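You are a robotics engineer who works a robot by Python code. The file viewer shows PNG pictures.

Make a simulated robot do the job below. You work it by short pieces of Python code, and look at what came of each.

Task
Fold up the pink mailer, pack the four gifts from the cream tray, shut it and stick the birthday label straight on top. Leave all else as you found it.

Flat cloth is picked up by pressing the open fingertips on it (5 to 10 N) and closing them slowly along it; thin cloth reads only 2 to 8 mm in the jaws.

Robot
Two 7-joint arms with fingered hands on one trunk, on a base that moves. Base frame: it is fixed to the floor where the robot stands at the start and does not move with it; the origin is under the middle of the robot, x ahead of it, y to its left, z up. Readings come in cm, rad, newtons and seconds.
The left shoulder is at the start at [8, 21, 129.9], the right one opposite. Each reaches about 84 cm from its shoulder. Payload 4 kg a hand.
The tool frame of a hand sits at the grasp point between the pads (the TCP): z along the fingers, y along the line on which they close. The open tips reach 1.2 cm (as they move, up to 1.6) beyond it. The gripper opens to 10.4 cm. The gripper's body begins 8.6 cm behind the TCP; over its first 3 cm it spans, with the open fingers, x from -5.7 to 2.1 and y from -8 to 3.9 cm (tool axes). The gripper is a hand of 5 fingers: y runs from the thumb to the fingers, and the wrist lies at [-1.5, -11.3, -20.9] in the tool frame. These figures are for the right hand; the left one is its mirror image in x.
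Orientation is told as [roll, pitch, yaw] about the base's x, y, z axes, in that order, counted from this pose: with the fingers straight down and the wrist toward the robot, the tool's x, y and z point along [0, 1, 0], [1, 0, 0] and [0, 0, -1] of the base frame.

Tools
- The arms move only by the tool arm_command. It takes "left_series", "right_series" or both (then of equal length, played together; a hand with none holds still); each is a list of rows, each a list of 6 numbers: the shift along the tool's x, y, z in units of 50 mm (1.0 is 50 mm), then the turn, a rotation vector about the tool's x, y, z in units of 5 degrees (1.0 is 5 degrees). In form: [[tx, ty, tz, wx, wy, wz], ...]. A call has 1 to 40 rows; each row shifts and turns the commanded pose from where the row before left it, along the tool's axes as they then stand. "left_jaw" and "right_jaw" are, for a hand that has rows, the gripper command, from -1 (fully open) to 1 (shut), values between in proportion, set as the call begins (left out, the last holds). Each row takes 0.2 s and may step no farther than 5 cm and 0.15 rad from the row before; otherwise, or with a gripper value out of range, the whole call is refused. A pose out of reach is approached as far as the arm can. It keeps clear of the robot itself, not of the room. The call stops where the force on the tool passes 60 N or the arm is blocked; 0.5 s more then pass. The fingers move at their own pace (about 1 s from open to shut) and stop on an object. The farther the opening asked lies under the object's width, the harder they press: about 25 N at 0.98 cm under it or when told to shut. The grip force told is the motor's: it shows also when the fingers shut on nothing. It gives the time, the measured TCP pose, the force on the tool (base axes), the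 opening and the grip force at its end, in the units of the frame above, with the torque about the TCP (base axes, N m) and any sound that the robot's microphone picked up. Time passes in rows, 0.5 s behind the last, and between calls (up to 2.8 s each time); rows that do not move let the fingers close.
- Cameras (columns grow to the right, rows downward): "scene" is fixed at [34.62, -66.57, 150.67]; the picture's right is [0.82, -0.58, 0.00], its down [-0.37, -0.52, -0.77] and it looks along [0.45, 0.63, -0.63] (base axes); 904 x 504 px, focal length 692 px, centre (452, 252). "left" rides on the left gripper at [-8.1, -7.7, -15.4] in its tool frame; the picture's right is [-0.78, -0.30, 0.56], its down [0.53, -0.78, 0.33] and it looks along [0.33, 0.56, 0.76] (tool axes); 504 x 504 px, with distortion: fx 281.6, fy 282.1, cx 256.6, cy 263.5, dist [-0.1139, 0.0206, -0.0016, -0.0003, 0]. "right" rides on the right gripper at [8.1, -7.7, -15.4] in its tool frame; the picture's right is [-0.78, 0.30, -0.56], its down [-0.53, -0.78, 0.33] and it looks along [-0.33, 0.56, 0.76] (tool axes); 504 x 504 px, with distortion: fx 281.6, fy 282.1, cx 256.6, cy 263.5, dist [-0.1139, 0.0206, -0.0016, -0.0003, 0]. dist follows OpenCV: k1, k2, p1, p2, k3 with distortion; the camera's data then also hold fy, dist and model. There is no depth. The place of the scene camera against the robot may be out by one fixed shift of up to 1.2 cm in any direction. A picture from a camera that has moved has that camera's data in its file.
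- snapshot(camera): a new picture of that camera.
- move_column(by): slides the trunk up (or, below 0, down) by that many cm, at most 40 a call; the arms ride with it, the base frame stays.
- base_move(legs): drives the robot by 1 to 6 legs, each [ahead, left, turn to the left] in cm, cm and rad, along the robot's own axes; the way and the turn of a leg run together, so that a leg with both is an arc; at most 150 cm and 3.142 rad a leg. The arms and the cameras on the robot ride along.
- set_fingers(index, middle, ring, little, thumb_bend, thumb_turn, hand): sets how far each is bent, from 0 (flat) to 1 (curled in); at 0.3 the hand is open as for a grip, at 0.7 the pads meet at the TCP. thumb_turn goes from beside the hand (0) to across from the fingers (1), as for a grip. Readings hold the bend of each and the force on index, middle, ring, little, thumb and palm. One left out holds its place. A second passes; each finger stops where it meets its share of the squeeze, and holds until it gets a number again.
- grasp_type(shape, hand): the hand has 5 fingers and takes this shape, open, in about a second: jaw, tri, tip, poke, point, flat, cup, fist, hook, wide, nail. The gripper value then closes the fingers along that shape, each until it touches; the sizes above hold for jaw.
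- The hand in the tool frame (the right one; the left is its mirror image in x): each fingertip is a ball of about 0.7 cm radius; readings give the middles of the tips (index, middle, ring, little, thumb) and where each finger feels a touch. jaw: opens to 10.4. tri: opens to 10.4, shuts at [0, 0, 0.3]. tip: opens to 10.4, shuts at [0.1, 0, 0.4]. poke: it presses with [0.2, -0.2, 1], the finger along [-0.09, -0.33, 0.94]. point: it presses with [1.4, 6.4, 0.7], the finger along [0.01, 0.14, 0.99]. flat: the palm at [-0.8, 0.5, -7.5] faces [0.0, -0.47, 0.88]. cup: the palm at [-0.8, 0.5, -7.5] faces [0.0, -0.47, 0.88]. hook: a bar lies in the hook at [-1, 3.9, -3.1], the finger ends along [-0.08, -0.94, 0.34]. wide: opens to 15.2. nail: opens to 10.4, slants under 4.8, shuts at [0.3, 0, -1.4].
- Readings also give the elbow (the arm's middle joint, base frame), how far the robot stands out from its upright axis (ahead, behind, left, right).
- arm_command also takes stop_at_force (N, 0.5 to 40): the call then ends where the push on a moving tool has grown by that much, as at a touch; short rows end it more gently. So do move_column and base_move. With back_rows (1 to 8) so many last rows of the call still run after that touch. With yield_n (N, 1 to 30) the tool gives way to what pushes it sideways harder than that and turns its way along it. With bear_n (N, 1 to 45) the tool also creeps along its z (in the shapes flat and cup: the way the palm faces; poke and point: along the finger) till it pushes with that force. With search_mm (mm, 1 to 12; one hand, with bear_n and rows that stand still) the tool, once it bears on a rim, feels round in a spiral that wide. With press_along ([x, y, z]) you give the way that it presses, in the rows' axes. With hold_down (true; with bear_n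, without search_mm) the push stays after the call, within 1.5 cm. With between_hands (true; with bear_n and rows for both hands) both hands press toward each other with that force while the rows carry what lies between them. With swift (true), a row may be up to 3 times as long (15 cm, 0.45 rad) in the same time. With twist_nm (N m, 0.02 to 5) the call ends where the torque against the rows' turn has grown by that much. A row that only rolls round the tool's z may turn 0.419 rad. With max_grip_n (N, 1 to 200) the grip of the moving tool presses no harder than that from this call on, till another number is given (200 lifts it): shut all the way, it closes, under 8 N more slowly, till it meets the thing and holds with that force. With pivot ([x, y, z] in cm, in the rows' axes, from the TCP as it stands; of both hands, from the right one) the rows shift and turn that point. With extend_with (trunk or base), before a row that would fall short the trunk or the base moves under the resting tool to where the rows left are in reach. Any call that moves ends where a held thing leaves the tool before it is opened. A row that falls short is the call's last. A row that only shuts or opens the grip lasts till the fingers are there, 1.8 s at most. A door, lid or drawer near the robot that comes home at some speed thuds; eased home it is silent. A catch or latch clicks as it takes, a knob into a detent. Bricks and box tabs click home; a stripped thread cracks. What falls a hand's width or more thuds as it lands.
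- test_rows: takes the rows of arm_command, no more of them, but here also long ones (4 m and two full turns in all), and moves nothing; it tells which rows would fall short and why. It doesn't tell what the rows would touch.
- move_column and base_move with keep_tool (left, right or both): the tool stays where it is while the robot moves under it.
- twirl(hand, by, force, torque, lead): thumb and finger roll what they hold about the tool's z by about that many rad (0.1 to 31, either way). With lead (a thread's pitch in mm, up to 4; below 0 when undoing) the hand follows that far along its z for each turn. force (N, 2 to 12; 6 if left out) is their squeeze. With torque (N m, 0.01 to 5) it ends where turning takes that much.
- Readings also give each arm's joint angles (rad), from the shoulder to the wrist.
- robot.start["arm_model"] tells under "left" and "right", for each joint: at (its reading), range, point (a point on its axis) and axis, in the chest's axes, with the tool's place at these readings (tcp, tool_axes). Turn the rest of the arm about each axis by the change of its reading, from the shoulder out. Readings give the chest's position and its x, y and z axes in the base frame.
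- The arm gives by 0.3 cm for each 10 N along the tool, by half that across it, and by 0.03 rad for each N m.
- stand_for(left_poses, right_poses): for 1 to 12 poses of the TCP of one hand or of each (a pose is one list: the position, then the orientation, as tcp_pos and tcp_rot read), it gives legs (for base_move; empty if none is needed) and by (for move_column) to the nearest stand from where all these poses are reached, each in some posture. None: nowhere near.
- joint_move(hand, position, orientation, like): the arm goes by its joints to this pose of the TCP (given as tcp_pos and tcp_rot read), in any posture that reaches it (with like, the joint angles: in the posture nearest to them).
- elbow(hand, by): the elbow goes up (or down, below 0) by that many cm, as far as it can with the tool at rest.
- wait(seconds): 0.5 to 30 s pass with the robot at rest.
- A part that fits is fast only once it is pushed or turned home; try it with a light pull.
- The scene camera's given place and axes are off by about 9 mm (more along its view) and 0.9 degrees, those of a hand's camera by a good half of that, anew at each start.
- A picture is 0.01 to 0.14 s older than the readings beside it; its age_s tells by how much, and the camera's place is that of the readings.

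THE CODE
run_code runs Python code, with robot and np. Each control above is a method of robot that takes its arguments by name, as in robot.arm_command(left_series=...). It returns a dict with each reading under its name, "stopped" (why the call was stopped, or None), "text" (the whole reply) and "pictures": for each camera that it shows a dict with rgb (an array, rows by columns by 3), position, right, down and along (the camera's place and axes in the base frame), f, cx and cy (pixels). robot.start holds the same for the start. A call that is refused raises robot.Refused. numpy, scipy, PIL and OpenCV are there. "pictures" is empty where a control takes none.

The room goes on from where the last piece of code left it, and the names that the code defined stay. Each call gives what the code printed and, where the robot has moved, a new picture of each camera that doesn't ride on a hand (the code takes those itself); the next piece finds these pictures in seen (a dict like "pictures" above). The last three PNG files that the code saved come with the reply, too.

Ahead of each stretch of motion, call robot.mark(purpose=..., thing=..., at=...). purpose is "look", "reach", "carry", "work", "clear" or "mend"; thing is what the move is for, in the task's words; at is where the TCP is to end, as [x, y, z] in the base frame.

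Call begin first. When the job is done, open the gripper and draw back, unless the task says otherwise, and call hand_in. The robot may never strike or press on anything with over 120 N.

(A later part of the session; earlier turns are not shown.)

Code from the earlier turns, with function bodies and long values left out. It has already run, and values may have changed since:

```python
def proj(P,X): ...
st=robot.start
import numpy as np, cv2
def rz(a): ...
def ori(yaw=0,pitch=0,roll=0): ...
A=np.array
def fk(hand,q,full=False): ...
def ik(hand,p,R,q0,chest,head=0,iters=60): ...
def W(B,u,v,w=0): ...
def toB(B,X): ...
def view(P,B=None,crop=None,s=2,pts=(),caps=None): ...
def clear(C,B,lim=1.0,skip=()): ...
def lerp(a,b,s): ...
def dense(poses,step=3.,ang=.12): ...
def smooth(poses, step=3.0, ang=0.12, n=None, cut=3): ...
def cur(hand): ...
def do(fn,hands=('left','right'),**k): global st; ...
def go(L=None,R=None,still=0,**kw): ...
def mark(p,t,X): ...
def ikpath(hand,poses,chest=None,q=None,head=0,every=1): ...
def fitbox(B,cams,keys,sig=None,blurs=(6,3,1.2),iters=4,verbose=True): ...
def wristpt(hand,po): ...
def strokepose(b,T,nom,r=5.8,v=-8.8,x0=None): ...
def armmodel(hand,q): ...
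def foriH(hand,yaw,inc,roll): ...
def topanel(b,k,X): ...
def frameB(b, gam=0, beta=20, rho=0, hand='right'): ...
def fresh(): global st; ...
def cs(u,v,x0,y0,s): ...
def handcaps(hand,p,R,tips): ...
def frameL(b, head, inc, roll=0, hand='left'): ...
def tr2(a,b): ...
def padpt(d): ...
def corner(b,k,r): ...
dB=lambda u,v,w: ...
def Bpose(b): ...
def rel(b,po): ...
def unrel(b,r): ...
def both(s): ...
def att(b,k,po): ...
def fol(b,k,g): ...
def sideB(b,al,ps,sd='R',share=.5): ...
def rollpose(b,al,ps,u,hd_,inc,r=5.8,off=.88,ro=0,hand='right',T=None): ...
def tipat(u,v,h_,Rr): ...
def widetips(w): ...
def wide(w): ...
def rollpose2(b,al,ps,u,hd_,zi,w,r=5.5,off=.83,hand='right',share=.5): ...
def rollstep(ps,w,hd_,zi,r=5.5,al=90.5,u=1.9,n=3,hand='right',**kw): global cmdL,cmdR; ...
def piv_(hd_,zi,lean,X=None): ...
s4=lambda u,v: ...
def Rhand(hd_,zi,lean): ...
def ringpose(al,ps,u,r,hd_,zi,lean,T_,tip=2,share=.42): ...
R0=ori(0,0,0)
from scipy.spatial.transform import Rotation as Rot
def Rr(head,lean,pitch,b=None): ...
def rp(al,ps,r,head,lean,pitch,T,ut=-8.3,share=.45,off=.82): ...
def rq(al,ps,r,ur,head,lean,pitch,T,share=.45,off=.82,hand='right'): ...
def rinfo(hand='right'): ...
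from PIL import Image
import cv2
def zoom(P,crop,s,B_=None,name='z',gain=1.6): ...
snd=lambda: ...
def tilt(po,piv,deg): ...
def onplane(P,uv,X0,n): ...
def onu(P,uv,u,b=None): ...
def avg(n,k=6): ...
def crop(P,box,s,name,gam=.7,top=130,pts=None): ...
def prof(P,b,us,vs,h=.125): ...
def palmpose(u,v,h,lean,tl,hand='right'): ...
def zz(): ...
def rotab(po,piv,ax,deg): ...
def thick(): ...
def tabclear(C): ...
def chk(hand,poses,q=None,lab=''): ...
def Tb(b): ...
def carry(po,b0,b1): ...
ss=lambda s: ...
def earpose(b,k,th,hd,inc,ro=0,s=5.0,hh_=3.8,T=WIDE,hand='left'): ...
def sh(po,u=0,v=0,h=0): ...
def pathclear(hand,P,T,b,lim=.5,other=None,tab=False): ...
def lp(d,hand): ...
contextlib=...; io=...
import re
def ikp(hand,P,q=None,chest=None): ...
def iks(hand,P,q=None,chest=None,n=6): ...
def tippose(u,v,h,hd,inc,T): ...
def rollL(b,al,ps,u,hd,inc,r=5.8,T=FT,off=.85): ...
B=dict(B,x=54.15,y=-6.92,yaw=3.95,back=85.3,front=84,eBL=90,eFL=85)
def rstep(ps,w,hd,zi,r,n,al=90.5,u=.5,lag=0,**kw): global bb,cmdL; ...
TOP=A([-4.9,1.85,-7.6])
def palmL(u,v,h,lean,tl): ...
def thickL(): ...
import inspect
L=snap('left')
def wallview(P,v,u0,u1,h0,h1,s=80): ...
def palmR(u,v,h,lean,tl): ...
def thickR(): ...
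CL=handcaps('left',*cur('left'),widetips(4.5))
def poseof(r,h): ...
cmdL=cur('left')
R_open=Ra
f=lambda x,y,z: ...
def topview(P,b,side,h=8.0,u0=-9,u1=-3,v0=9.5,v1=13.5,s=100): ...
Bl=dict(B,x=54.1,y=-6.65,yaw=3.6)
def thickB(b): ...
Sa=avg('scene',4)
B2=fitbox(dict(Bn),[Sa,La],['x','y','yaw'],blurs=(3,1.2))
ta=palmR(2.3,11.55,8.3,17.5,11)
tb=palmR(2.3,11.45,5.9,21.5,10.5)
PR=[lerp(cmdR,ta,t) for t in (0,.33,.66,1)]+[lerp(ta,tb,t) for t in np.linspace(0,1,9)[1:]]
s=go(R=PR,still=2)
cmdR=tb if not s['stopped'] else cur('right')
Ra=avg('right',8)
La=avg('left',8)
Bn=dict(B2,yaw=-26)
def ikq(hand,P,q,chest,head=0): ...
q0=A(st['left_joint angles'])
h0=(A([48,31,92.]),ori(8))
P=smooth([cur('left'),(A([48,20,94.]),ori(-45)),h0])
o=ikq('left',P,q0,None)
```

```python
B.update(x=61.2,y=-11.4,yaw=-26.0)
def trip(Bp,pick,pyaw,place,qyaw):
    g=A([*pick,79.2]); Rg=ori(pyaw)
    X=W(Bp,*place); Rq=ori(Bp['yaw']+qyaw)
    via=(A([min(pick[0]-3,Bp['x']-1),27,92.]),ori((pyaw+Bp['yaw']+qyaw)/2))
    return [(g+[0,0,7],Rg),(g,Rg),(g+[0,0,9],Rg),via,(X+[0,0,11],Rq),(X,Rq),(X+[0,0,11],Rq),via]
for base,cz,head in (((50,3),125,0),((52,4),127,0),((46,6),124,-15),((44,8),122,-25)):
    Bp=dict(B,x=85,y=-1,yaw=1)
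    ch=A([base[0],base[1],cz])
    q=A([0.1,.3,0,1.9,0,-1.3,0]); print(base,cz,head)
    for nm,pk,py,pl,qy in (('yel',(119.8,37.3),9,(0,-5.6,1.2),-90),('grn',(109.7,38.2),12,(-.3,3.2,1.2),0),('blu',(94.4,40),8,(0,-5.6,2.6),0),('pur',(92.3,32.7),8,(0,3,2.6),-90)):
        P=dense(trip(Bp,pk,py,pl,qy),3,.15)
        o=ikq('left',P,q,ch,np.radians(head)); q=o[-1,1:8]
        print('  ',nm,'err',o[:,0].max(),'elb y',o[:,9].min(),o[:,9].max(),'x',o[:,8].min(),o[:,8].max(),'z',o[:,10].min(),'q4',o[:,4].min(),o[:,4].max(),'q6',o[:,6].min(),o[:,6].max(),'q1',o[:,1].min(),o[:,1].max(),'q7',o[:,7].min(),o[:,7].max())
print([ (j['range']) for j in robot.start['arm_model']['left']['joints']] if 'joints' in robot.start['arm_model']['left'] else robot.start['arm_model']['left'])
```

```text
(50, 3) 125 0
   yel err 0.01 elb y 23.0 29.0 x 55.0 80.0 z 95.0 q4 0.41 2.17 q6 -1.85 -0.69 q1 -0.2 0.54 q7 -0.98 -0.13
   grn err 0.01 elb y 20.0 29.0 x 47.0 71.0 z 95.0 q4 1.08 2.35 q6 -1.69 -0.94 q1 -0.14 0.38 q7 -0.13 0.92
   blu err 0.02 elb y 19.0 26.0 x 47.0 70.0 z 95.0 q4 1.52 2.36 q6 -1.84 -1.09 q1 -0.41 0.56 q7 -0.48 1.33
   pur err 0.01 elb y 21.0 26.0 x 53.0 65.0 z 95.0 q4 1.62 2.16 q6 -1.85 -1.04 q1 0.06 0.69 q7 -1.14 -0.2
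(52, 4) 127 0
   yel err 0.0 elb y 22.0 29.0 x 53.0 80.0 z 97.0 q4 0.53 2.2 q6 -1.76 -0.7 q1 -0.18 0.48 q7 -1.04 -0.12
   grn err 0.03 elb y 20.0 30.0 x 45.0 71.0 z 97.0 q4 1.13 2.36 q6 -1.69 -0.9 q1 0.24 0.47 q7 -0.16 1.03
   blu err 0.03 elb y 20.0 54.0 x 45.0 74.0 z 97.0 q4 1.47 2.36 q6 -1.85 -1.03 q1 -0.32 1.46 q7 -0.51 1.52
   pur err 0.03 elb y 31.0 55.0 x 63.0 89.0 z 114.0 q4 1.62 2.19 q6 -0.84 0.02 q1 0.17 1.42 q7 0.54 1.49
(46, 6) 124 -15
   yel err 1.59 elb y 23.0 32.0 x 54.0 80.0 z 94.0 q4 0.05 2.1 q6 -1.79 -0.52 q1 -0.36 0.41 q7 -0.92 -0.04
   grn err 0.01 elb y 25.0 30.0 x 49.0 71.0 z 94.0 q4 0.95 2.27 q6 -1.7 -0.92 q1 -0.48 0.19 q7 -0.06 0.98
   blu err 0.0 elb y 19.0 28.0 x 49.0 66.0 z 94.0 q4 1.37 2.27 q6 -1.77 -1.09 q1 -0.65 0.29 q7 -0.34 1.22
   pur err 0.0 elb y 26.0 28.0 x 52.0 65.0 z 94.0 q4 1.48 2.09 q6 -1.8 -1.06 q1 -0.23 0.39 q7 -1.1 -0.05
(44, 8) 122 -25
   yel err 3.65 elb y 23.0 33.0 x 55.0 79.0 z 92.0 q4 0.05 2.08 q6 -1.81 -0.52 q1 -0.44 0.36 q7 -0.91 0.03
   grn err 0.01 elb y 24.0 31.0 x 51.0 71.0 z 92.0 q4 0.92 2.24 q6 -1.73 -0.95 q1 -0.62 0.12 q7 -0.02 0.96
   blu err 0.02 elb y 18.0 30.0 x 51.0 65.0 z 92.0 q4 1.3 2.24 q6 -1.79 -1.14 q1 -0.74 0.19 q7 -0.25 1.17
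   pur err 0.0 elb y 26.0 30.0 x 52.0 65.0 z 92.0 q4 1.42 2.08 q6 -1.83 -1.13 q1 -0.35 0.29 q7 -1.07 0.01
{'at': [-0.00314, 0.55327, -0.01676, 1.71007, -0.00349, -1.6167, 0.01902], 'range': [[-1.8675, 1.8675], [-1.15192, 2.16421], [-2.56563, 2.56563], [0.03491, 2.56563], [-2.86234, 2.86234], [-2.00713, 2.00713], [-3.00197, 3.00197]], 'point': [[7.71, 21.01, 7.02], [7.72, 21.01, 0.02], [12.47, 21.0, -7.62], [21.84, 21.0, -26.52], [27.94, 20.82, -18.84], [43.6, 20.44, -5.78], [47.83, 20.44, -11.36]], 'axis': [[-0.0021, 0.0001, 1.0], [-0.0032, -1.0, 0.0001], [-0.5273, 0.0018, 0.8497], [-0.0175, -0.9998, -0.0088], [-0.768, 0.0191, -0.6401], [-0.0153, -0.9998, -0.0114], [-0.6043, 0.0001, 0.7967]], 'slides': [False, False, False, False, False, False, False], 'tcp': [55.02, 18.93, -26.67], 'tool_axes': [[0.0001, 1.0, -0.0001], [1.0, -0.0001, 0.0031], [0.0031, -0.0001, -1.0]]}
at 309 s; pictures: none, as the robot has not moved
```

```python
pm=cur('right'); pm=(pm[0]+A([0,0,.15]),pm[1])
b1=dict(B,x=57.6,y=-4.1,yaw=1.0)
bs=[{**B,**{k:B[k]+(b1[k]-B[k])*t for k in('x','y','yaw')}} for t in (1-np.cos(np.linspace(0,np.pi,12)))/2]
PR=[lerp(cmdR,pm,t) for t in (0,.3,.6,.85)]+[carry(pm,B,b) for b in bs]
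iks('right',PR,n=3)
print([clear(CL,b,2.0) for b in bs[::3]])
mark('carry','pink mailer',PR[-1][0])
s=go(R=PR); cmdR=PR[-1] if not s['stopped'] else cur('right')
B.update(x=b1['x'],y=b1['y'],yaw=b1['yaw'])
print(thickR()); rinfo('right'); snd()
Ra=avg('right',8); La=avg('left',8)
Image.fromarray(topview(Ra,B,-1)).save('cmp.png')
Image.fromarray(view(La,B,(120,90,400,370),3.5)).save('l.png')
```

```text
0 e 0.0 q [ 0.97  1.12 -1.53  1.19  2.02 -1.22 -0.95] elb [ 24. -44.  98.] wr [ 52. -36.  95.]
  5 e 0.0 q [ 0.99  1.15 -1.51  1.24  2.01 -1.21 -0.95] elb [ 23. -45.  99.] wr [ 52. -36.  97.]
  10 e 0.0 q [ 0.8   1.18 -1.47  1.04  2.07 -1.4  -1.15] elb [ 28. -42. 100.] wr [ 56. -33.  97.]
  15 e 0.0 q [ 0.62  1.23 -1.46  0.86  2.12 -1.53 -1.31] elb [ 32. -39. 101.] wr [ 60. -30.  97.]
  max err 0.03 elb y -45.0 -39.0 elb z 98.0 q6 -1.53 q4 0.86 1.25 q5 2.01 2.12 q7 -1.31 -0.94
[[], [], [], []]
t 312.7 stopped: None
  right p [52.63, -15.25, 80.41] rpy [ 18.3 -10.1  88.5] F [0.1, 0.2, 0.9] w 0.65 ff [6.7, 0.2, 0.0, 0.1, 7.2, 1.3] elb [31.46, -39.73, 100.71] q [ 0.64  1.22 -1.45  0.9   2.09 -1.52 -1.29]
  > right_touch: [[0.63, 0.33, 0.27], -, -, -, [0.01, -0.66, 0.4]]
  > right joints allow a turn about the tool's z of: [3.84, -0.698]
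  err right [0.06 0.04 0.02] 0.4
[[-5.83, -10.7, 2.26], None, None, None, [-5.32, -11.64, 1.77]]
right tips [[0.71, 0.77, 0.26], [-1.06, 0.86, 0.4], [-2.54, 0.88, -0.07], [-4.95, 7.16, -3.09], [0.13, -1.19, 0.46]] ff [6.7, 0.2, 0.0, 0.1, 7.2, 1.3] grip 7.7
  box [[-5.9, -10.3, 2.4], [-4.2, -10.1, 1.7], [-2.7, -10.2, 1.7], [0.8, -4.5, 4.9], [-5.5, -12.2, 1.7]] [ -5.16 -11.06   2.26]
[]
[ -8.6 -22.   18.3] elev 44.0
at 313 s; pictures: scene, cmp.png, l.png
```

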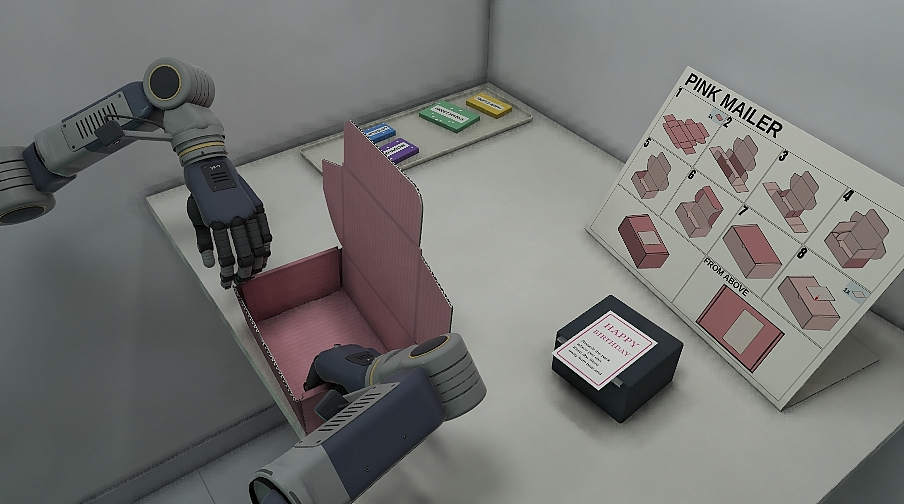

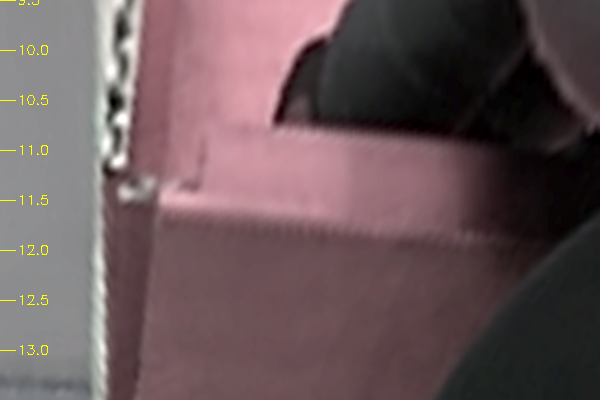

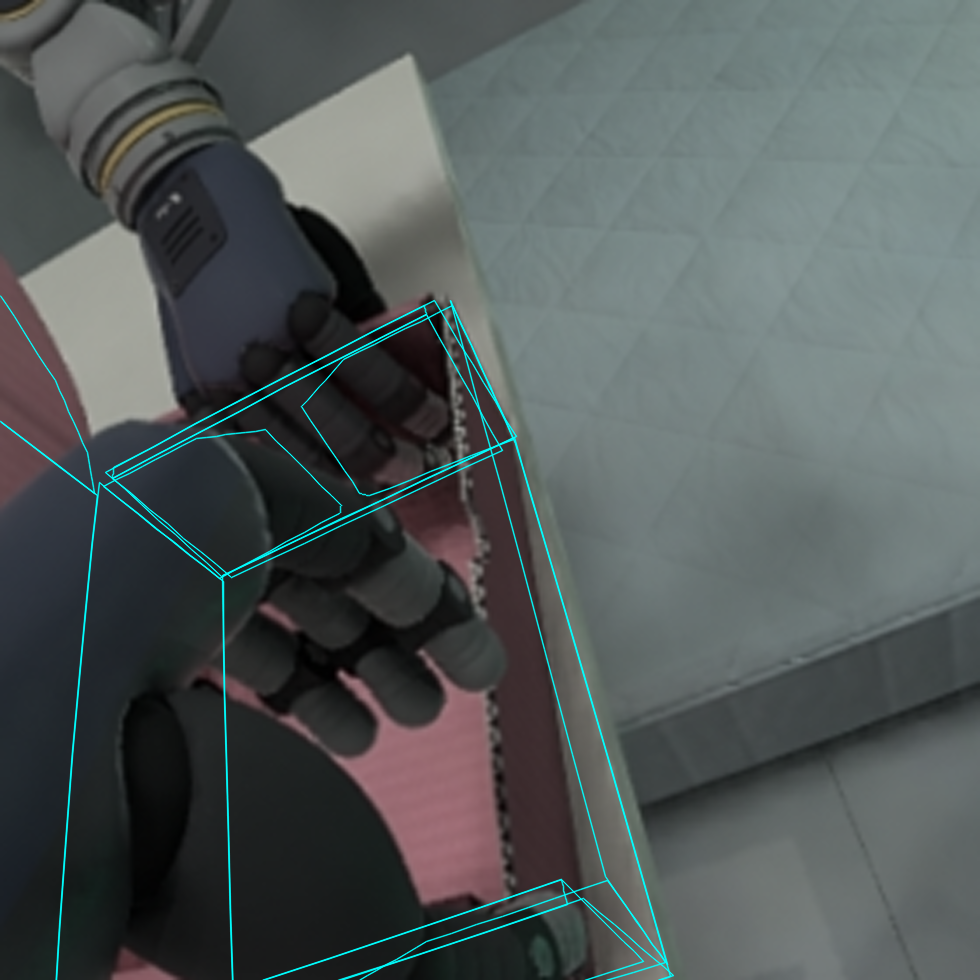

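```python
p0=A(st['robot x, y, heading'])
mark('carry','pink mailer',cur('right')[0]+A([29,4,0]))
s=do('base_move',hands=('left','right'),legs=[[29,4,0]])
p1=A(st['robot x, y, heading']); print(p0,p1); snd()
def basemv(po,p0,p1):
    Q=rz(np.degrees(p1[2]-p0[2])); return (A([p1[0],p1[1],0])+Q@(po[0]-A([p0[0],p0[1],0])),Q@po[1])
cmdR=basemv(cmdR,p0,p1); cmdL=basemv(cmdL,p0,p1)
print(cmdR[0],cur('right')[0],cmdL[0],cur('left')[0])
B['x']+=p1[0]-p0[0]+.5; B['y']+=p1[1]-p0[1]; B['yaw']=-1
Sa=avg('scene',4); Ra=avg('right',8); La=avg('left',8)
B2=fitbox(dict(B),[Sa,La],['x','y','yaw'],blurs=(6,3,1.2))
Image.fromarray(topview(Ra,B2,-1)).save('cmp.png')
a=view(La,B2,(0,0,504,504),1.8); b=view(Ra,B2,(0,0,504,504),1.8)
Image.fromarray(np.hstack([a,b])).save('v.png')
```

```text
t 315.1 stopped: None
  left p [79.7, 9.95, 90.18] rpy [-12.   -5.6 -83.8] F [-0.3, 0.8, -0.3] w 4.5 ff [0.0, 0.0, 0.0, 0.0, 0.1, 0.1] elb [61.32, 38.08, 94.66] q [ 0.5   1.03 -0.88  1.38  1.53 -1.66 -0.7 ]
  right p [81.81, -12.04, 80.4] rpy [ 18.2 -10.3  88.1] F [0.1, -0.8, 0.9] w 0.7 ff [6.0, 0.5, 0.0, 0.1, 7.2, 1.9] elb [60.44, -35.81, 100.74] q [ 0.64  1.22 -1.44  0.9   2.09 -1.53 -1.29]
  > right_touch: [[0.68, 0.39, 0.2], [-0.98, 0.22, 0.36], -, -, [-0.09, -0.68, 0.49]]
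[ 2.35  0.23 -0.  ] [31.53  3.71 -0.01]
[]
[ 81.66 -12.11  80.39] [ 81.81 -12.04  80.4 ] [79.45  9.72 90.07] [79.7   9.95 90.18]
fit {'x': (87.97, 0.04), 'y': (-1.2, 0.07), 'yaw': (-3.21, 0.2)} res 122.9
[ -8.2 -22.2  18.3] elev 43.0
at 315 s; pictures: scene, cmp.png, v.png
```

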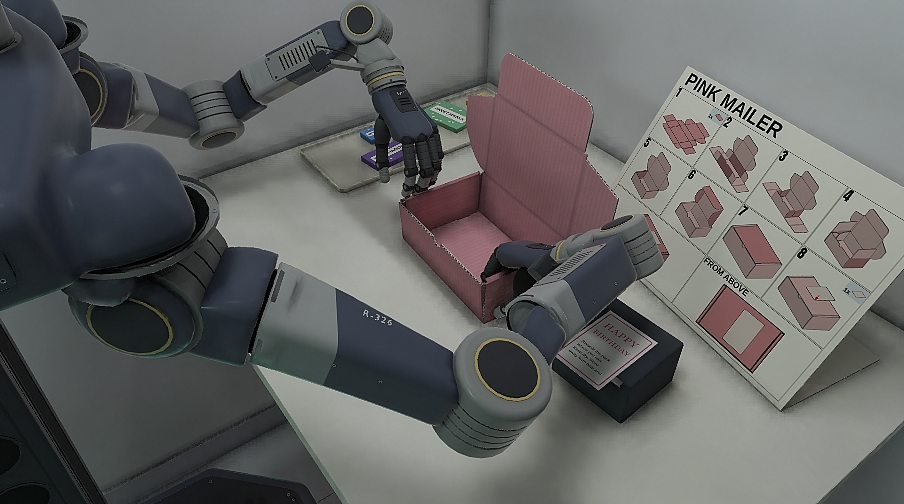

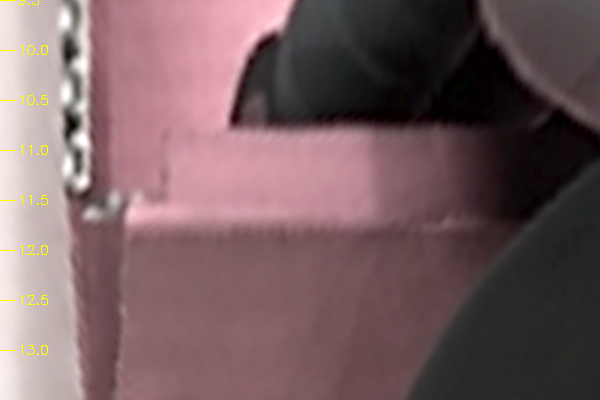

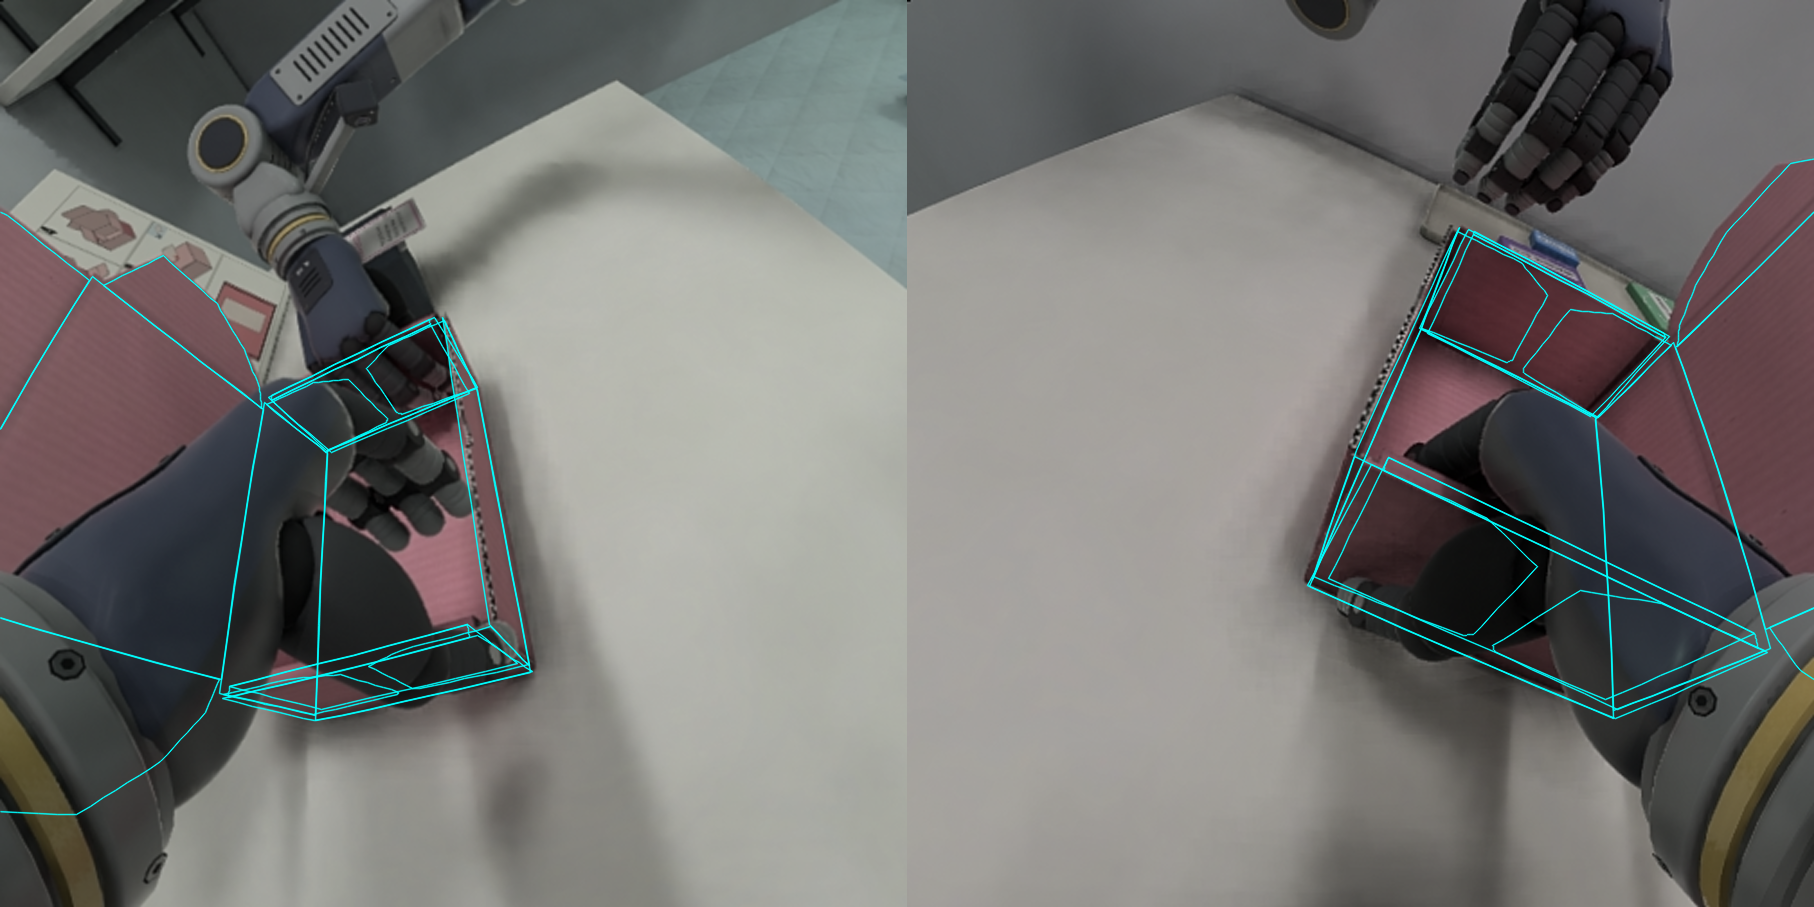

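```python
B.update(x=B2['x']-.15,y=B2['y'],yaw=B2['yaw'])
mark('work','pink mailer: check right tabs',cur('right')[0])
s=do('set_fingers',hands=('right',),hand='right',index=.6,middle=.6,ring=.6,thumb_bend=.6,thumb_turn=1.0,little=.12)
print(thickR()); rinfo('right'); snd()
R_a=avg('right',10); La=avg('left',8)
Image.fromarray(np.hstack([topview(Ra,B,-1),topview(R_a,B,-1)])).save('cmp.png')
crop(La,(170,165,280,255),10,'l.png',gam=.5,top=110)
```

```text
t 316.3 stopped: None
  right p [81.93, -11.98, 80.25] rpy [ 18.  -10.4  88.1] F [0.1, 0.0, 1.7] w 2.71 ff [0.0, 0.0, 0.0, 0.0, 0.1, 2.0] elb [60.8, -35.9, 100.54] q [ 0.65  1.22 -1.44  0.9   2.09 -1.52 -1.29]
  > left_mean force: [0.03, 0.14, -0.03]
  > right_mean force: [-0.45, 0.05, 1.78]
Traceback (most recent call last):
  File "code225", line 4, in <module>
    print(thickR()); rinfo('right'); snd()
          ~~~~~~^^
  File "code200", line 4, in thickR
    pm,Rm=cur('right'); return [None if t is None else np.round(toB(B,pm+Rm@A(t)),2).tolist() for t in st['right_touch']]
                                                                                                       ~~^^^^^^^^^^^^^^^
KeyError: 'right_touch'
at 316 s; pictures: scene
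```

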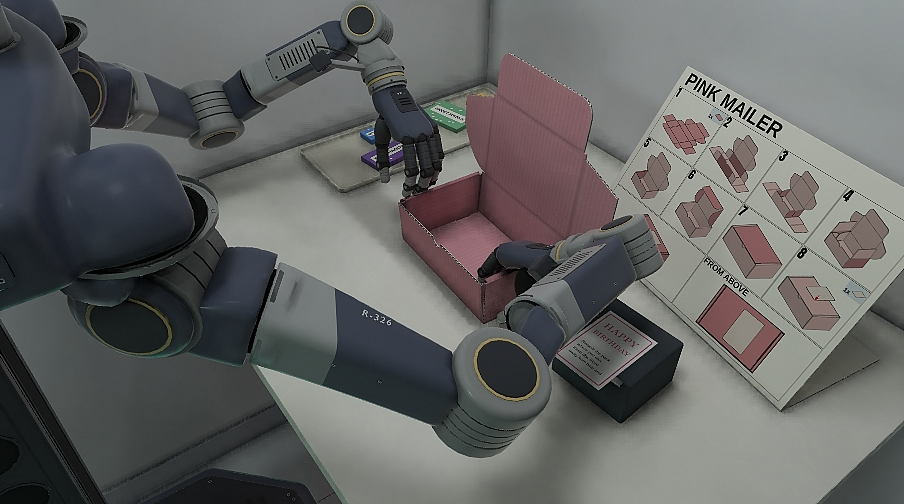

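```python
R_a=avg('right',10); La=avg('left',8)
Image.fromarray(np.hstack([topview(Ra,B,-1),topview(R_a,B,-1)])).save('cmp.png')
crop(La,(170,165,280,255),10,'l.png',gam=.5,top=110)
def prof(P,b,side,u0=-5.9,u1=-5.3,h=8.0):
    vs=np.arange(10,12.8,.02); out=[]
    for u in np.arange(u0,u1,.05):
        X=A([b['x'],b['y'],b['z']])+np.stack([np.full(vs.size,u),side*vs,np.full(vs.size,h)],1)@rz(b['yaw']).T
        uv=proj(P,X).astype(np.float32); out.append(cv2.remap(P['rgb'].astype(np.float32),uv[:,0][None],uv[:,1][None],cv2.INTER_CUBIC)[0,:,0])
    g=np.gradient(np.mean(out,0)); i=g[:70].argmax(); j=60+g[60:].argmin()
    c=toB(b,A(P['position'])); el=np.arctan2(c[2]-h,abs(c[1])-11.3); w=vs[j]-vs[i]
    sg=np.degrees(np.arcsin(np.clip(w*np.sin(el)/.87,-1,1))-el)
    return round(vs[i],2),round(vs[j],2),'w',round(w,2),'sigma',round(sg,1)
print(prof(Ra,B,-1),prof(R_a,B,-1),prof(L,Bl,1,-5.4,-4.8),prof(R_open,dict(B,x=60.68+.07,y=-9.6-.69,yaw=-24.56),-1))
```

```text
[ -8.1 -22.2  18.3] elev 43.0
[ -8.  -22.2  18.2] elev 43.0
(np.float64(10.78), np.float64(11.76), 'w', np.float64(0.98), 'sigma', np.float64(7.3)) (np.float64(10.76), np.float64(11.76), 'w', np.float64(1.0), 'sigma', np.float64(8.7)) (np.float64(10.44), np.float64(11.38), 'w', np.float64(0.94), 'sigma', np.float64(5.3)) (np.float64(10.22), np.float64(11.34), 'w', np.float64(1.12), 'sigma', np.float64(24.1))
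at 316 s; pictures: cmp.png, l.png
```

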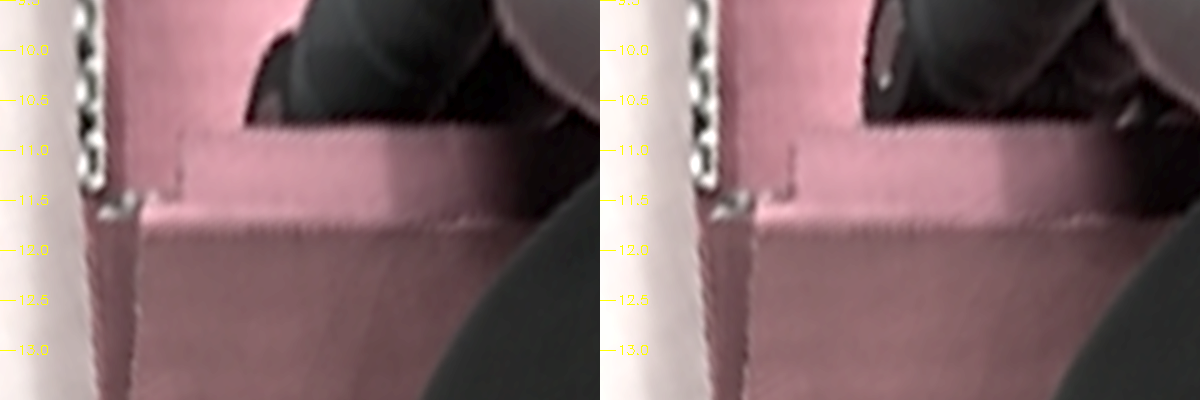

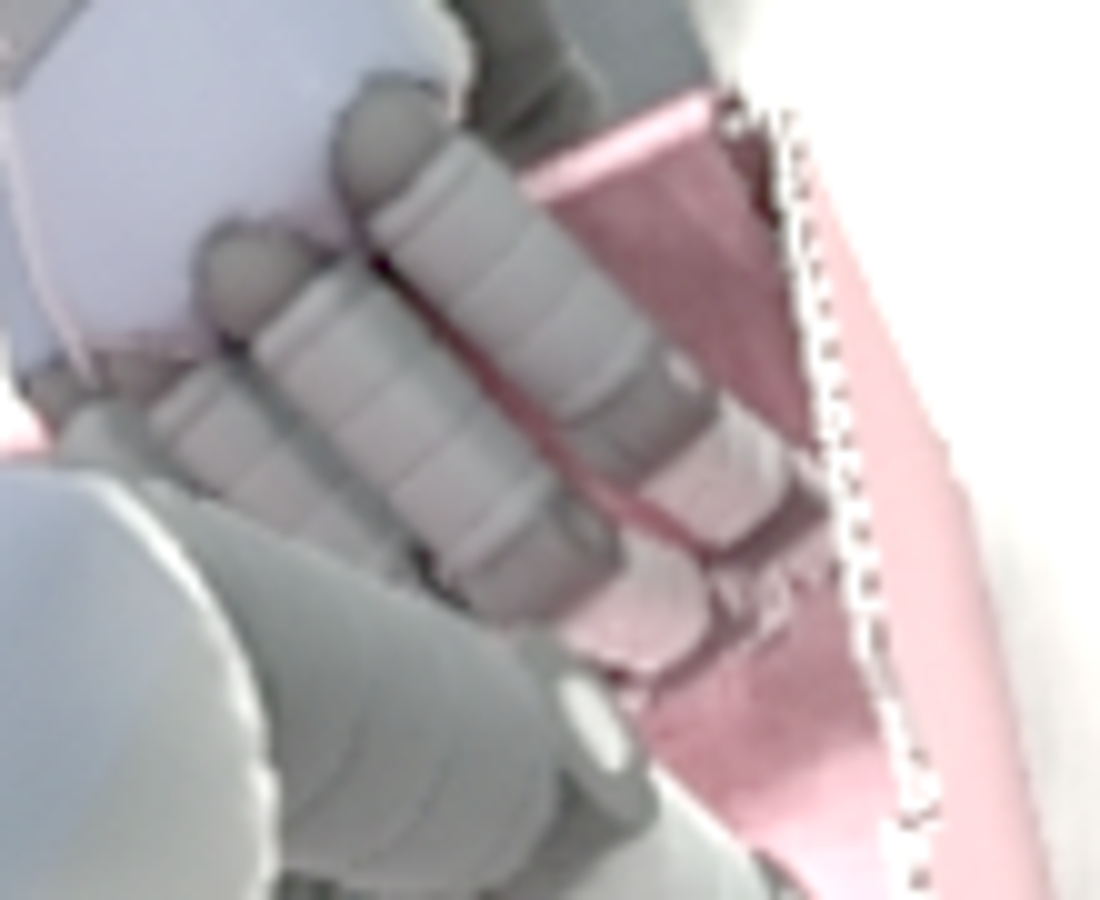

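```python
p0_=cmdR
piv=cur('right')[0]+cur('right')[1]@TOP
pp=rotab(sh(cmdR,0,0,-1.95),piv+A([0,0,-1.95]),dB(0,1,0),3.2)
PR=[lerp(cmdR,pp,t) for t in np.linspace(0,1,7)]
s=go(R=PR,still=1); cmdR=pp if not s['stopped'] else cur('right')
rinfo('right'); snd(); print(st['right_wrist_torque'])
R_b=avg('right',10)
Image.fromarray(np.hstack([topview(R_a,B,-1),topview(R_b,B,-1)])).save('cmp.png')
print(prof(R_b,B,-1))
```

```text
t 317.9 stopped: None
  right p [82.02, -11.71, 79.91] rpy [ 17.8 -10.9  88.4] F [0.4, 0.9, 24.0] w 2.69 ff [0.1, 0.0, 0.0, 0.0, 0.0, 22.9] elb [60.59, -35.29, 100.46] q [ 0.63  1.2  -1.44  0.87  2.09 -1.53 -1.32]
  > right joints allow a turn about the tool's z of: [3.665, -0.524]
  err right [0.67 0.39 1.06] 4.0
right tips [[0.61, 1.99, 0.37], [-1.11, 1.99, 0.43], [-2.64, 2.04, -0.04], [-4.91, 6.96, -2.86], [0.01, -2.08, 0.26]] ff [0.1, 0.0, 0.0, 0.0, 0.0, 22.9] grip 11.5
  box [[-6.0, -8.8, 2.0], [-4.3, -8.7, 1.4], [-2.7, -8.6, 1.4], [0.2, -4.1, 4.3], [-5.2, -12.8, 1.1]] [ -5.21 -10.81   1.76]
[]
[-0.15, -1.71, 0.04]
[ -8.  -22.2  18.2] elev 43.0
[ -7.9 -22.   17.7] elev 42.0
(np.float64(10.84), np.float64(11.72), 'w', np.float64(0.88), 'sigma', np.float64(0.6))
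at 318 s; pictures: scene, cmp.png
```

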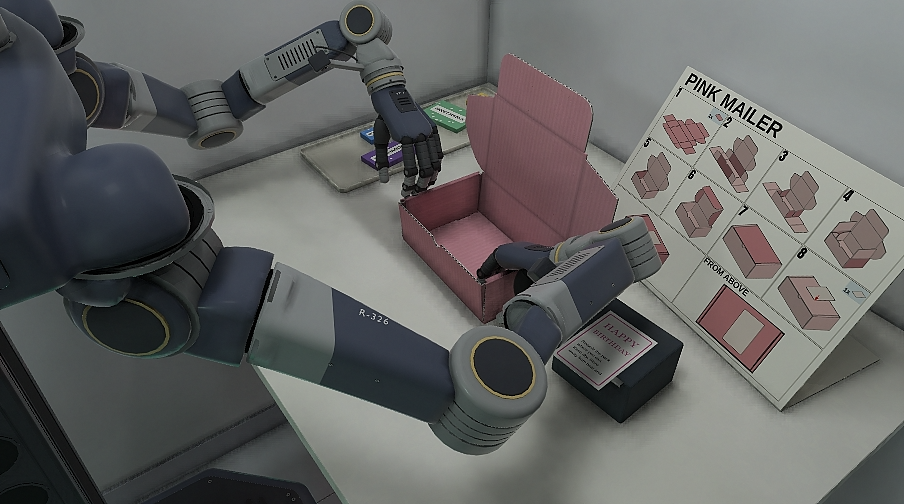

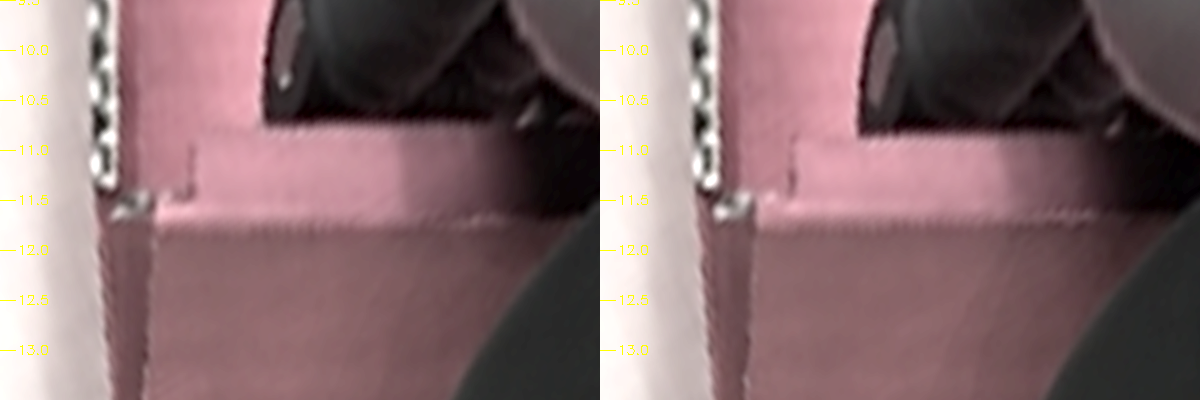

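```python
pu=sh(p0_,.35,-.1,1.2); pv=sh(p0_,.7,-.1,2.6)
PR=[lerp(cmdR,p0_,t) for t in (0,.3,.65,1)]+[pu,pv]
mark('clear','pink mailer: right wall',pv[0]+A([0,0,13.7]))
s=go(R=PR); cmdR=pv if not s['stopped'] else cur('right')
R_c=avg('right',10); print(prof(R_c,B,-1))
z0=st['chest position'][2]
s=do('move_column',hands=('left','right'),by=125-z0)
dz=st['chest position'][2]-z0
cmdR=(cmdR[0]+A([0,0,dz]),cmdR[1]); cmdL=(cmdL[0]+A([0,0,dz]),cmdL[1])
print(st['chest position'],cmdR[0],cur('right')[0]); snd()
Sa=avg('scene',4); Ra=avg('right',8); La=avg('left',8)
a=view(La,B,(0,0,504,504),1.8); b=view(Ra,B,(0,0,504,504),1.8)
Image.fromarray(np.hstack([a,b])).save('v.png')
```

```text
t 319.3 stopped: None
  right p [82.62, -12.01, 83.23] rpy [ 18.1 -10.2  88. ] F [-0.5, -0.5, 0.2] w 2.69 ff [0.0, 0.0, 0.1, 0.0, 0.1, 0.1] elb [61.2, -36.25, 101.98] q [ 0.64  1.26 -1.42  0.91  2.11 -1.56 -1.25]
  > right joints allow a turn about the tool's z of: [3.665, -0.698]
  err right [0.27 0.24 0.24] 0.5
(np.float64(10.86), np.float64(11.72), 'w', np.float64(0.86), 'sigma', np.float64(-0.8))
t 321.5 stopped: None
  left p [79.76, 10.08, 103.84] rpy [-12.1  -5.6 -83.8] F [0.8, 0.2, -0.5] w 4.5 ff [0.0, 0.0, 0.2, 0.0, 0.0, 0.0] elb [61.44, 37.97, 108.44] q [ 0.5   1.03 -0.88  1.38  1.53 -1.66 -0.7 ]
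  right p [82.69, -12.01, 96.89] rpy [ 18.2 -10.2  88. ] F [0.2, 0.5, 0.4] w 2.69 ff [0.1, 0.0, 0.1, 0.0, 0.0, 0.0] elb [61.07, -36.11, 115.58] q [ 0.64  1.27 -1.42  0.91  2.12 -1.56 -1.25]
[32.07, 3.81, 124.99] [ 82.35 -12.25  96.72] [ 82.69 -12.01  96.89]
[]
at 322 s; pictures: scene, v.png
```

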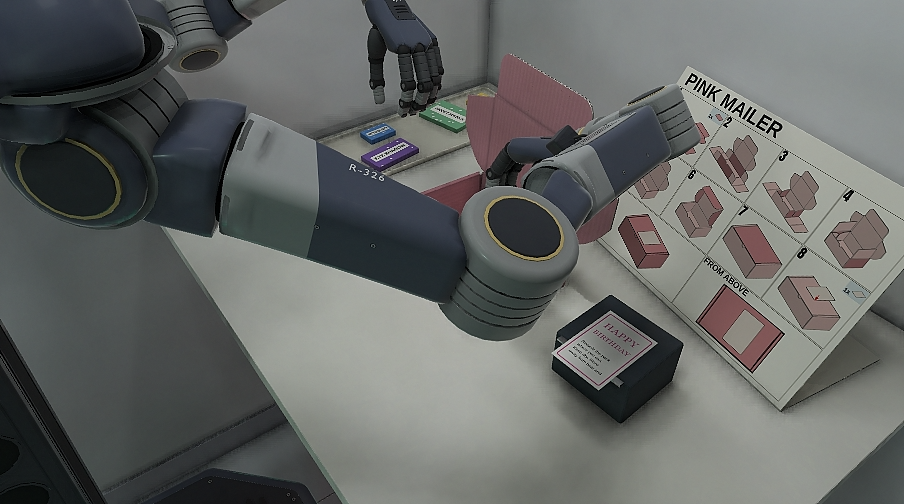

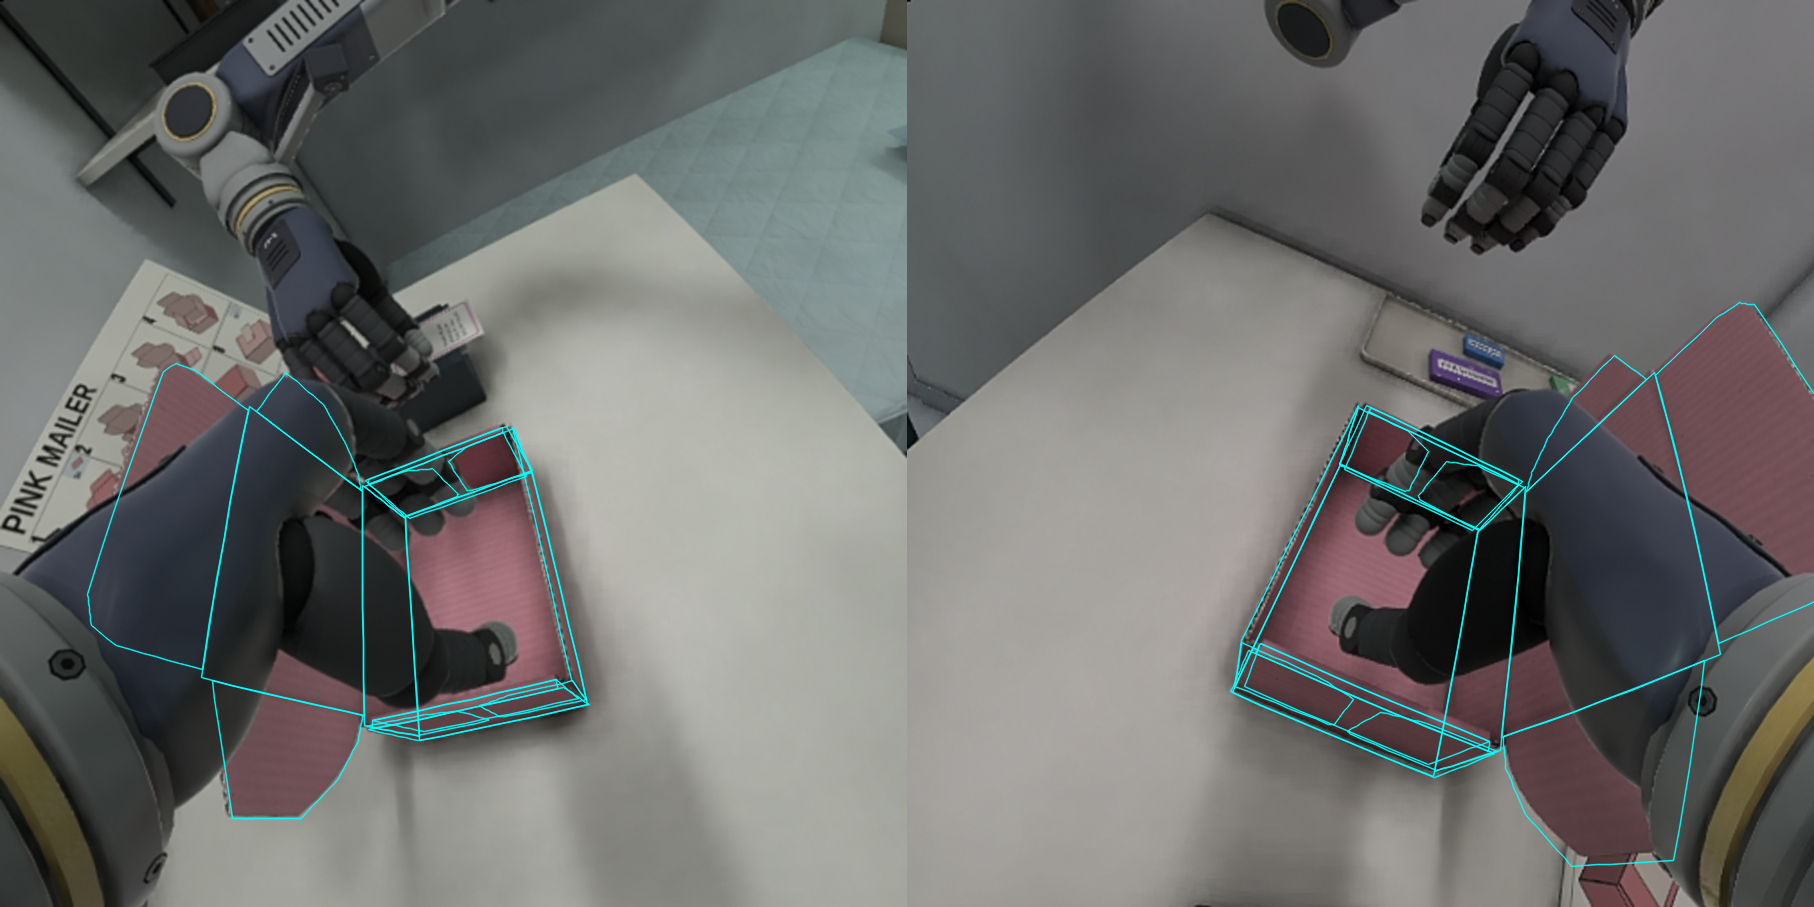

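```python
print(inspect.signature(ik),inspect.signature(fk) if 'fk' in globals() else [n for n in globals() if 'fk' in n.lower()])
ch=A(st['chest position'])
hl=(A([85.5,36,97.]),ori(9)); hr=(A([68,-29,102.]),ori(0))
r=ik('left',hl[0],hl[1],A([0.1,.5,0,1.5,0,-1.2,0]),ch,0); print(r)
r2=ik('right',hr[0],hr[1],A([-.2,.2,0,2.3,0,-1.8,0]),ch,0); print(r2)
```

```text
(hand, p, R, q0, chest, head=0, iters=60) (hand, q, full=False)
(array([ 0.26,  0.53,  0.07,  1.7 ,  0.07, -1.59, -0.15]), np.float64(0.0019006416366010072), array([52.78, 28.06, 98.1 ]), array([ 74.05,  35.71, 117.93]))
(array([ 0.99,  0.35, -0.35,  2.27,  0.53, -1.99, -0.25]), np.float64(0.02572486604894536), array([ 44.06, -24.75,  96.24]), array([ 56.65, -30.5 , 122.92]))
at 322 s; pictures: none, as the robot has not moved
```

```python
hr=(A([70,-30,98.]),ori(0,-15))
print(np.round(hr[1],2))
qr=ik('right',hr[0],hr[1],A([.3,.2,0,2.2,0,-1.7,0]),ch,0); print(qr)
ql=r[0]
print(fk('left',ql))
def jpath(hand,q0,q1,n=8):
    for t in np.linspace(0,1,n):
        o=fk(hand,q0+(q1-q0)*t,full=True)
        yield o
o=next(jpath('left',A(st['left_joint angles']),ql)); print([np.shape(x) for x in o])
```

```text
[[ 0.    0.97  0.26]
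 [ 1.    0.    0.  ]
 [ 0.    0.26 -0.97]]
(array([ 0.57, -0.01,  0.24,  2.25,  0.6 , -1.52, -0.6 ]), np.float64(0.004627902674700686), array([ 38.13, -15.53,  95.04]), array([ 53.62, -31.49, 115.27]))
(array([ 53.43,  32.19, -27.99]), array([[-0.16,  0.99,  0.  ],
       [ 0.99,  0.16,  0.  ],
       [ 0.  ,  0.  , -1.  ]]))
[(3,), (3, 3), (7, 3), (7, 3)]
at 322 s; pictures: none, as the robot has not moved
```

```python
qr=ik('right',hr[0],hr[1],A([.3,.1,-.15,2.2,0,-1.5,0]),ch,0); print(qr)
for hand,q1 in (('left',ql),('right',qr[0])):
    for o in jpath(hand,A(st[hand+'_joint angles']),q1):
        p=o[0]+ch; print(hand,np.round(p,0),'elb',np.round(o[2][3]+ch,0),'wr',np.round(o[2][5]+ch,0),clear(handcaps(hand,p,o[1],widetips(4.5)),B,3))
```

```text
(array([ 0.63, -0.01,  0.17,  2.25,  0.6 , -1.52, -0.6 ]), np.float64(0.006855945244289355), array([ 38.15, -15.51,  95.04]), array([ 53.62, -31.49, 115.27]))
left [ 79.  11. 104.] elb [ 61.  38. 109.] wr [ 84.  24. 123.] []
left [ 82.  11. 104.] elb [ 60.  37. 107.] wr [ 83.  25. 123.] []
left [ 85.  13. 104.] elb [ 60.  35. 105.] wr [ 82.  26. 123.] []
left [ 87.  16. 103.] elb [ 59.  34. 103.] wr [ 80.  28. 123.] []
left [ 88.  20. 102.] elb [ 57.  32. 102.] wr [ 79.  30. 122.] []
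left [ 89.  25. 101.] elb [ 56.  31. 100.] wr [ 78.  32. 121.] []
left [88. 30. 99.] elb [54. 29. 99.] wr [ 76.  34. 120.] []
left [85. 36. 97.] elb [53. 28. 98.] wr [ 74.  36. 118.] []
right [ 83. -11.  97.] elb [ 62. -36. 116.] wr [ 90. -26. 114.] []
right [80. -7. 98.] elb [ 60. -34. 110.] wr [ 87. -23. 114.] []
right [80. -4. 99.] elb [ 57. -32. 106.] wr [ 84. -22. 115.] []
right [ 80.  -5. 101.] elb [ 54. -29. 102.] wr [ 80. -23. 116.] []
right [ 81.  -8. 102.] elb [ 50. -26.  98.] wr [ 75. -26. 116.] []
right [ 80. -14. 102.] elb [ 46. -23.  96.] wr [ 68. -29. 116.] []
right [ 77. -22. 100.] elb [ 42. -19.  95.] wr [ 61. -31. 115.] []
right [ 70. -30.  98.] elb [ 38. -16.  95.] wr [ 54. -31. 115.] []
at 322 s; pictures: none, as the robot has not moved
```

```python
def rpy(R): return Rot.from_matrix(R@R0.T).as_euler('xyz').tolist()
print(rpy(cur('left')[1]),st['left_tcp_rot'])
mark('reach','yellow gift',hl[0]+A([18.5,-.7,0]))
s=do('joint_move',hands=('left',),hand='left',position=hl[0].tolist(),orientation=rpy(hl[1]),like=ql.tolist()); cmdL=hl
mark('clear','pink mailer',hr[0])
s=do('joint_move',hands=('right',),hand='right',position=hr[0].tolist(),orientation=rpy(hr[1]),like=qr[0].tolist()); cmdR=hr
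Sa=avg('scene',6); La=avg('left',8); Ra=avg('right',8)
S_pre,L_pre,R_pre=Sa,La,Ra
a=view(La,B,(0,0,504,504),1.8); b=view(Ra,B,(0,0,504,504),1.8)
Image.fromarray(np.hstack([a,b])).save('v.png')
```

```text
[-0.21100000000000008, -0.09799999999999986, -1.463] [-0.211, -0.098, -1.463]
t 324.6 stopped: None
  left p [85.4, 35.92, 96.94] rpy [0.  0.2 9.1] F [0.5, -0.1, -1.0] w 4.5 ff [0.0, 0.0, 0.0, 0.0, 0.0, 0.0] elb [52.82, 27.94, 98.05] q [ 0.27  0.52  0.07  1.72  0.07 -1.6  -0.15]
t 327.8 stopped: None
  right p [70.0, -30.01, 98.04] rpy [  0.3 -15.1  -0.3] F [-1.1, 0.0, -0.4] w 2.69 ff [0.0, 0.1, 0.0, 0.1, 0.0, 0.0] elb [37.81, -15.8, 95.27] q [ 0.78 -0.01  0.    2.26  0.6  -1.52 -0.59]
at 328 s; pictures: scene, v.png
```

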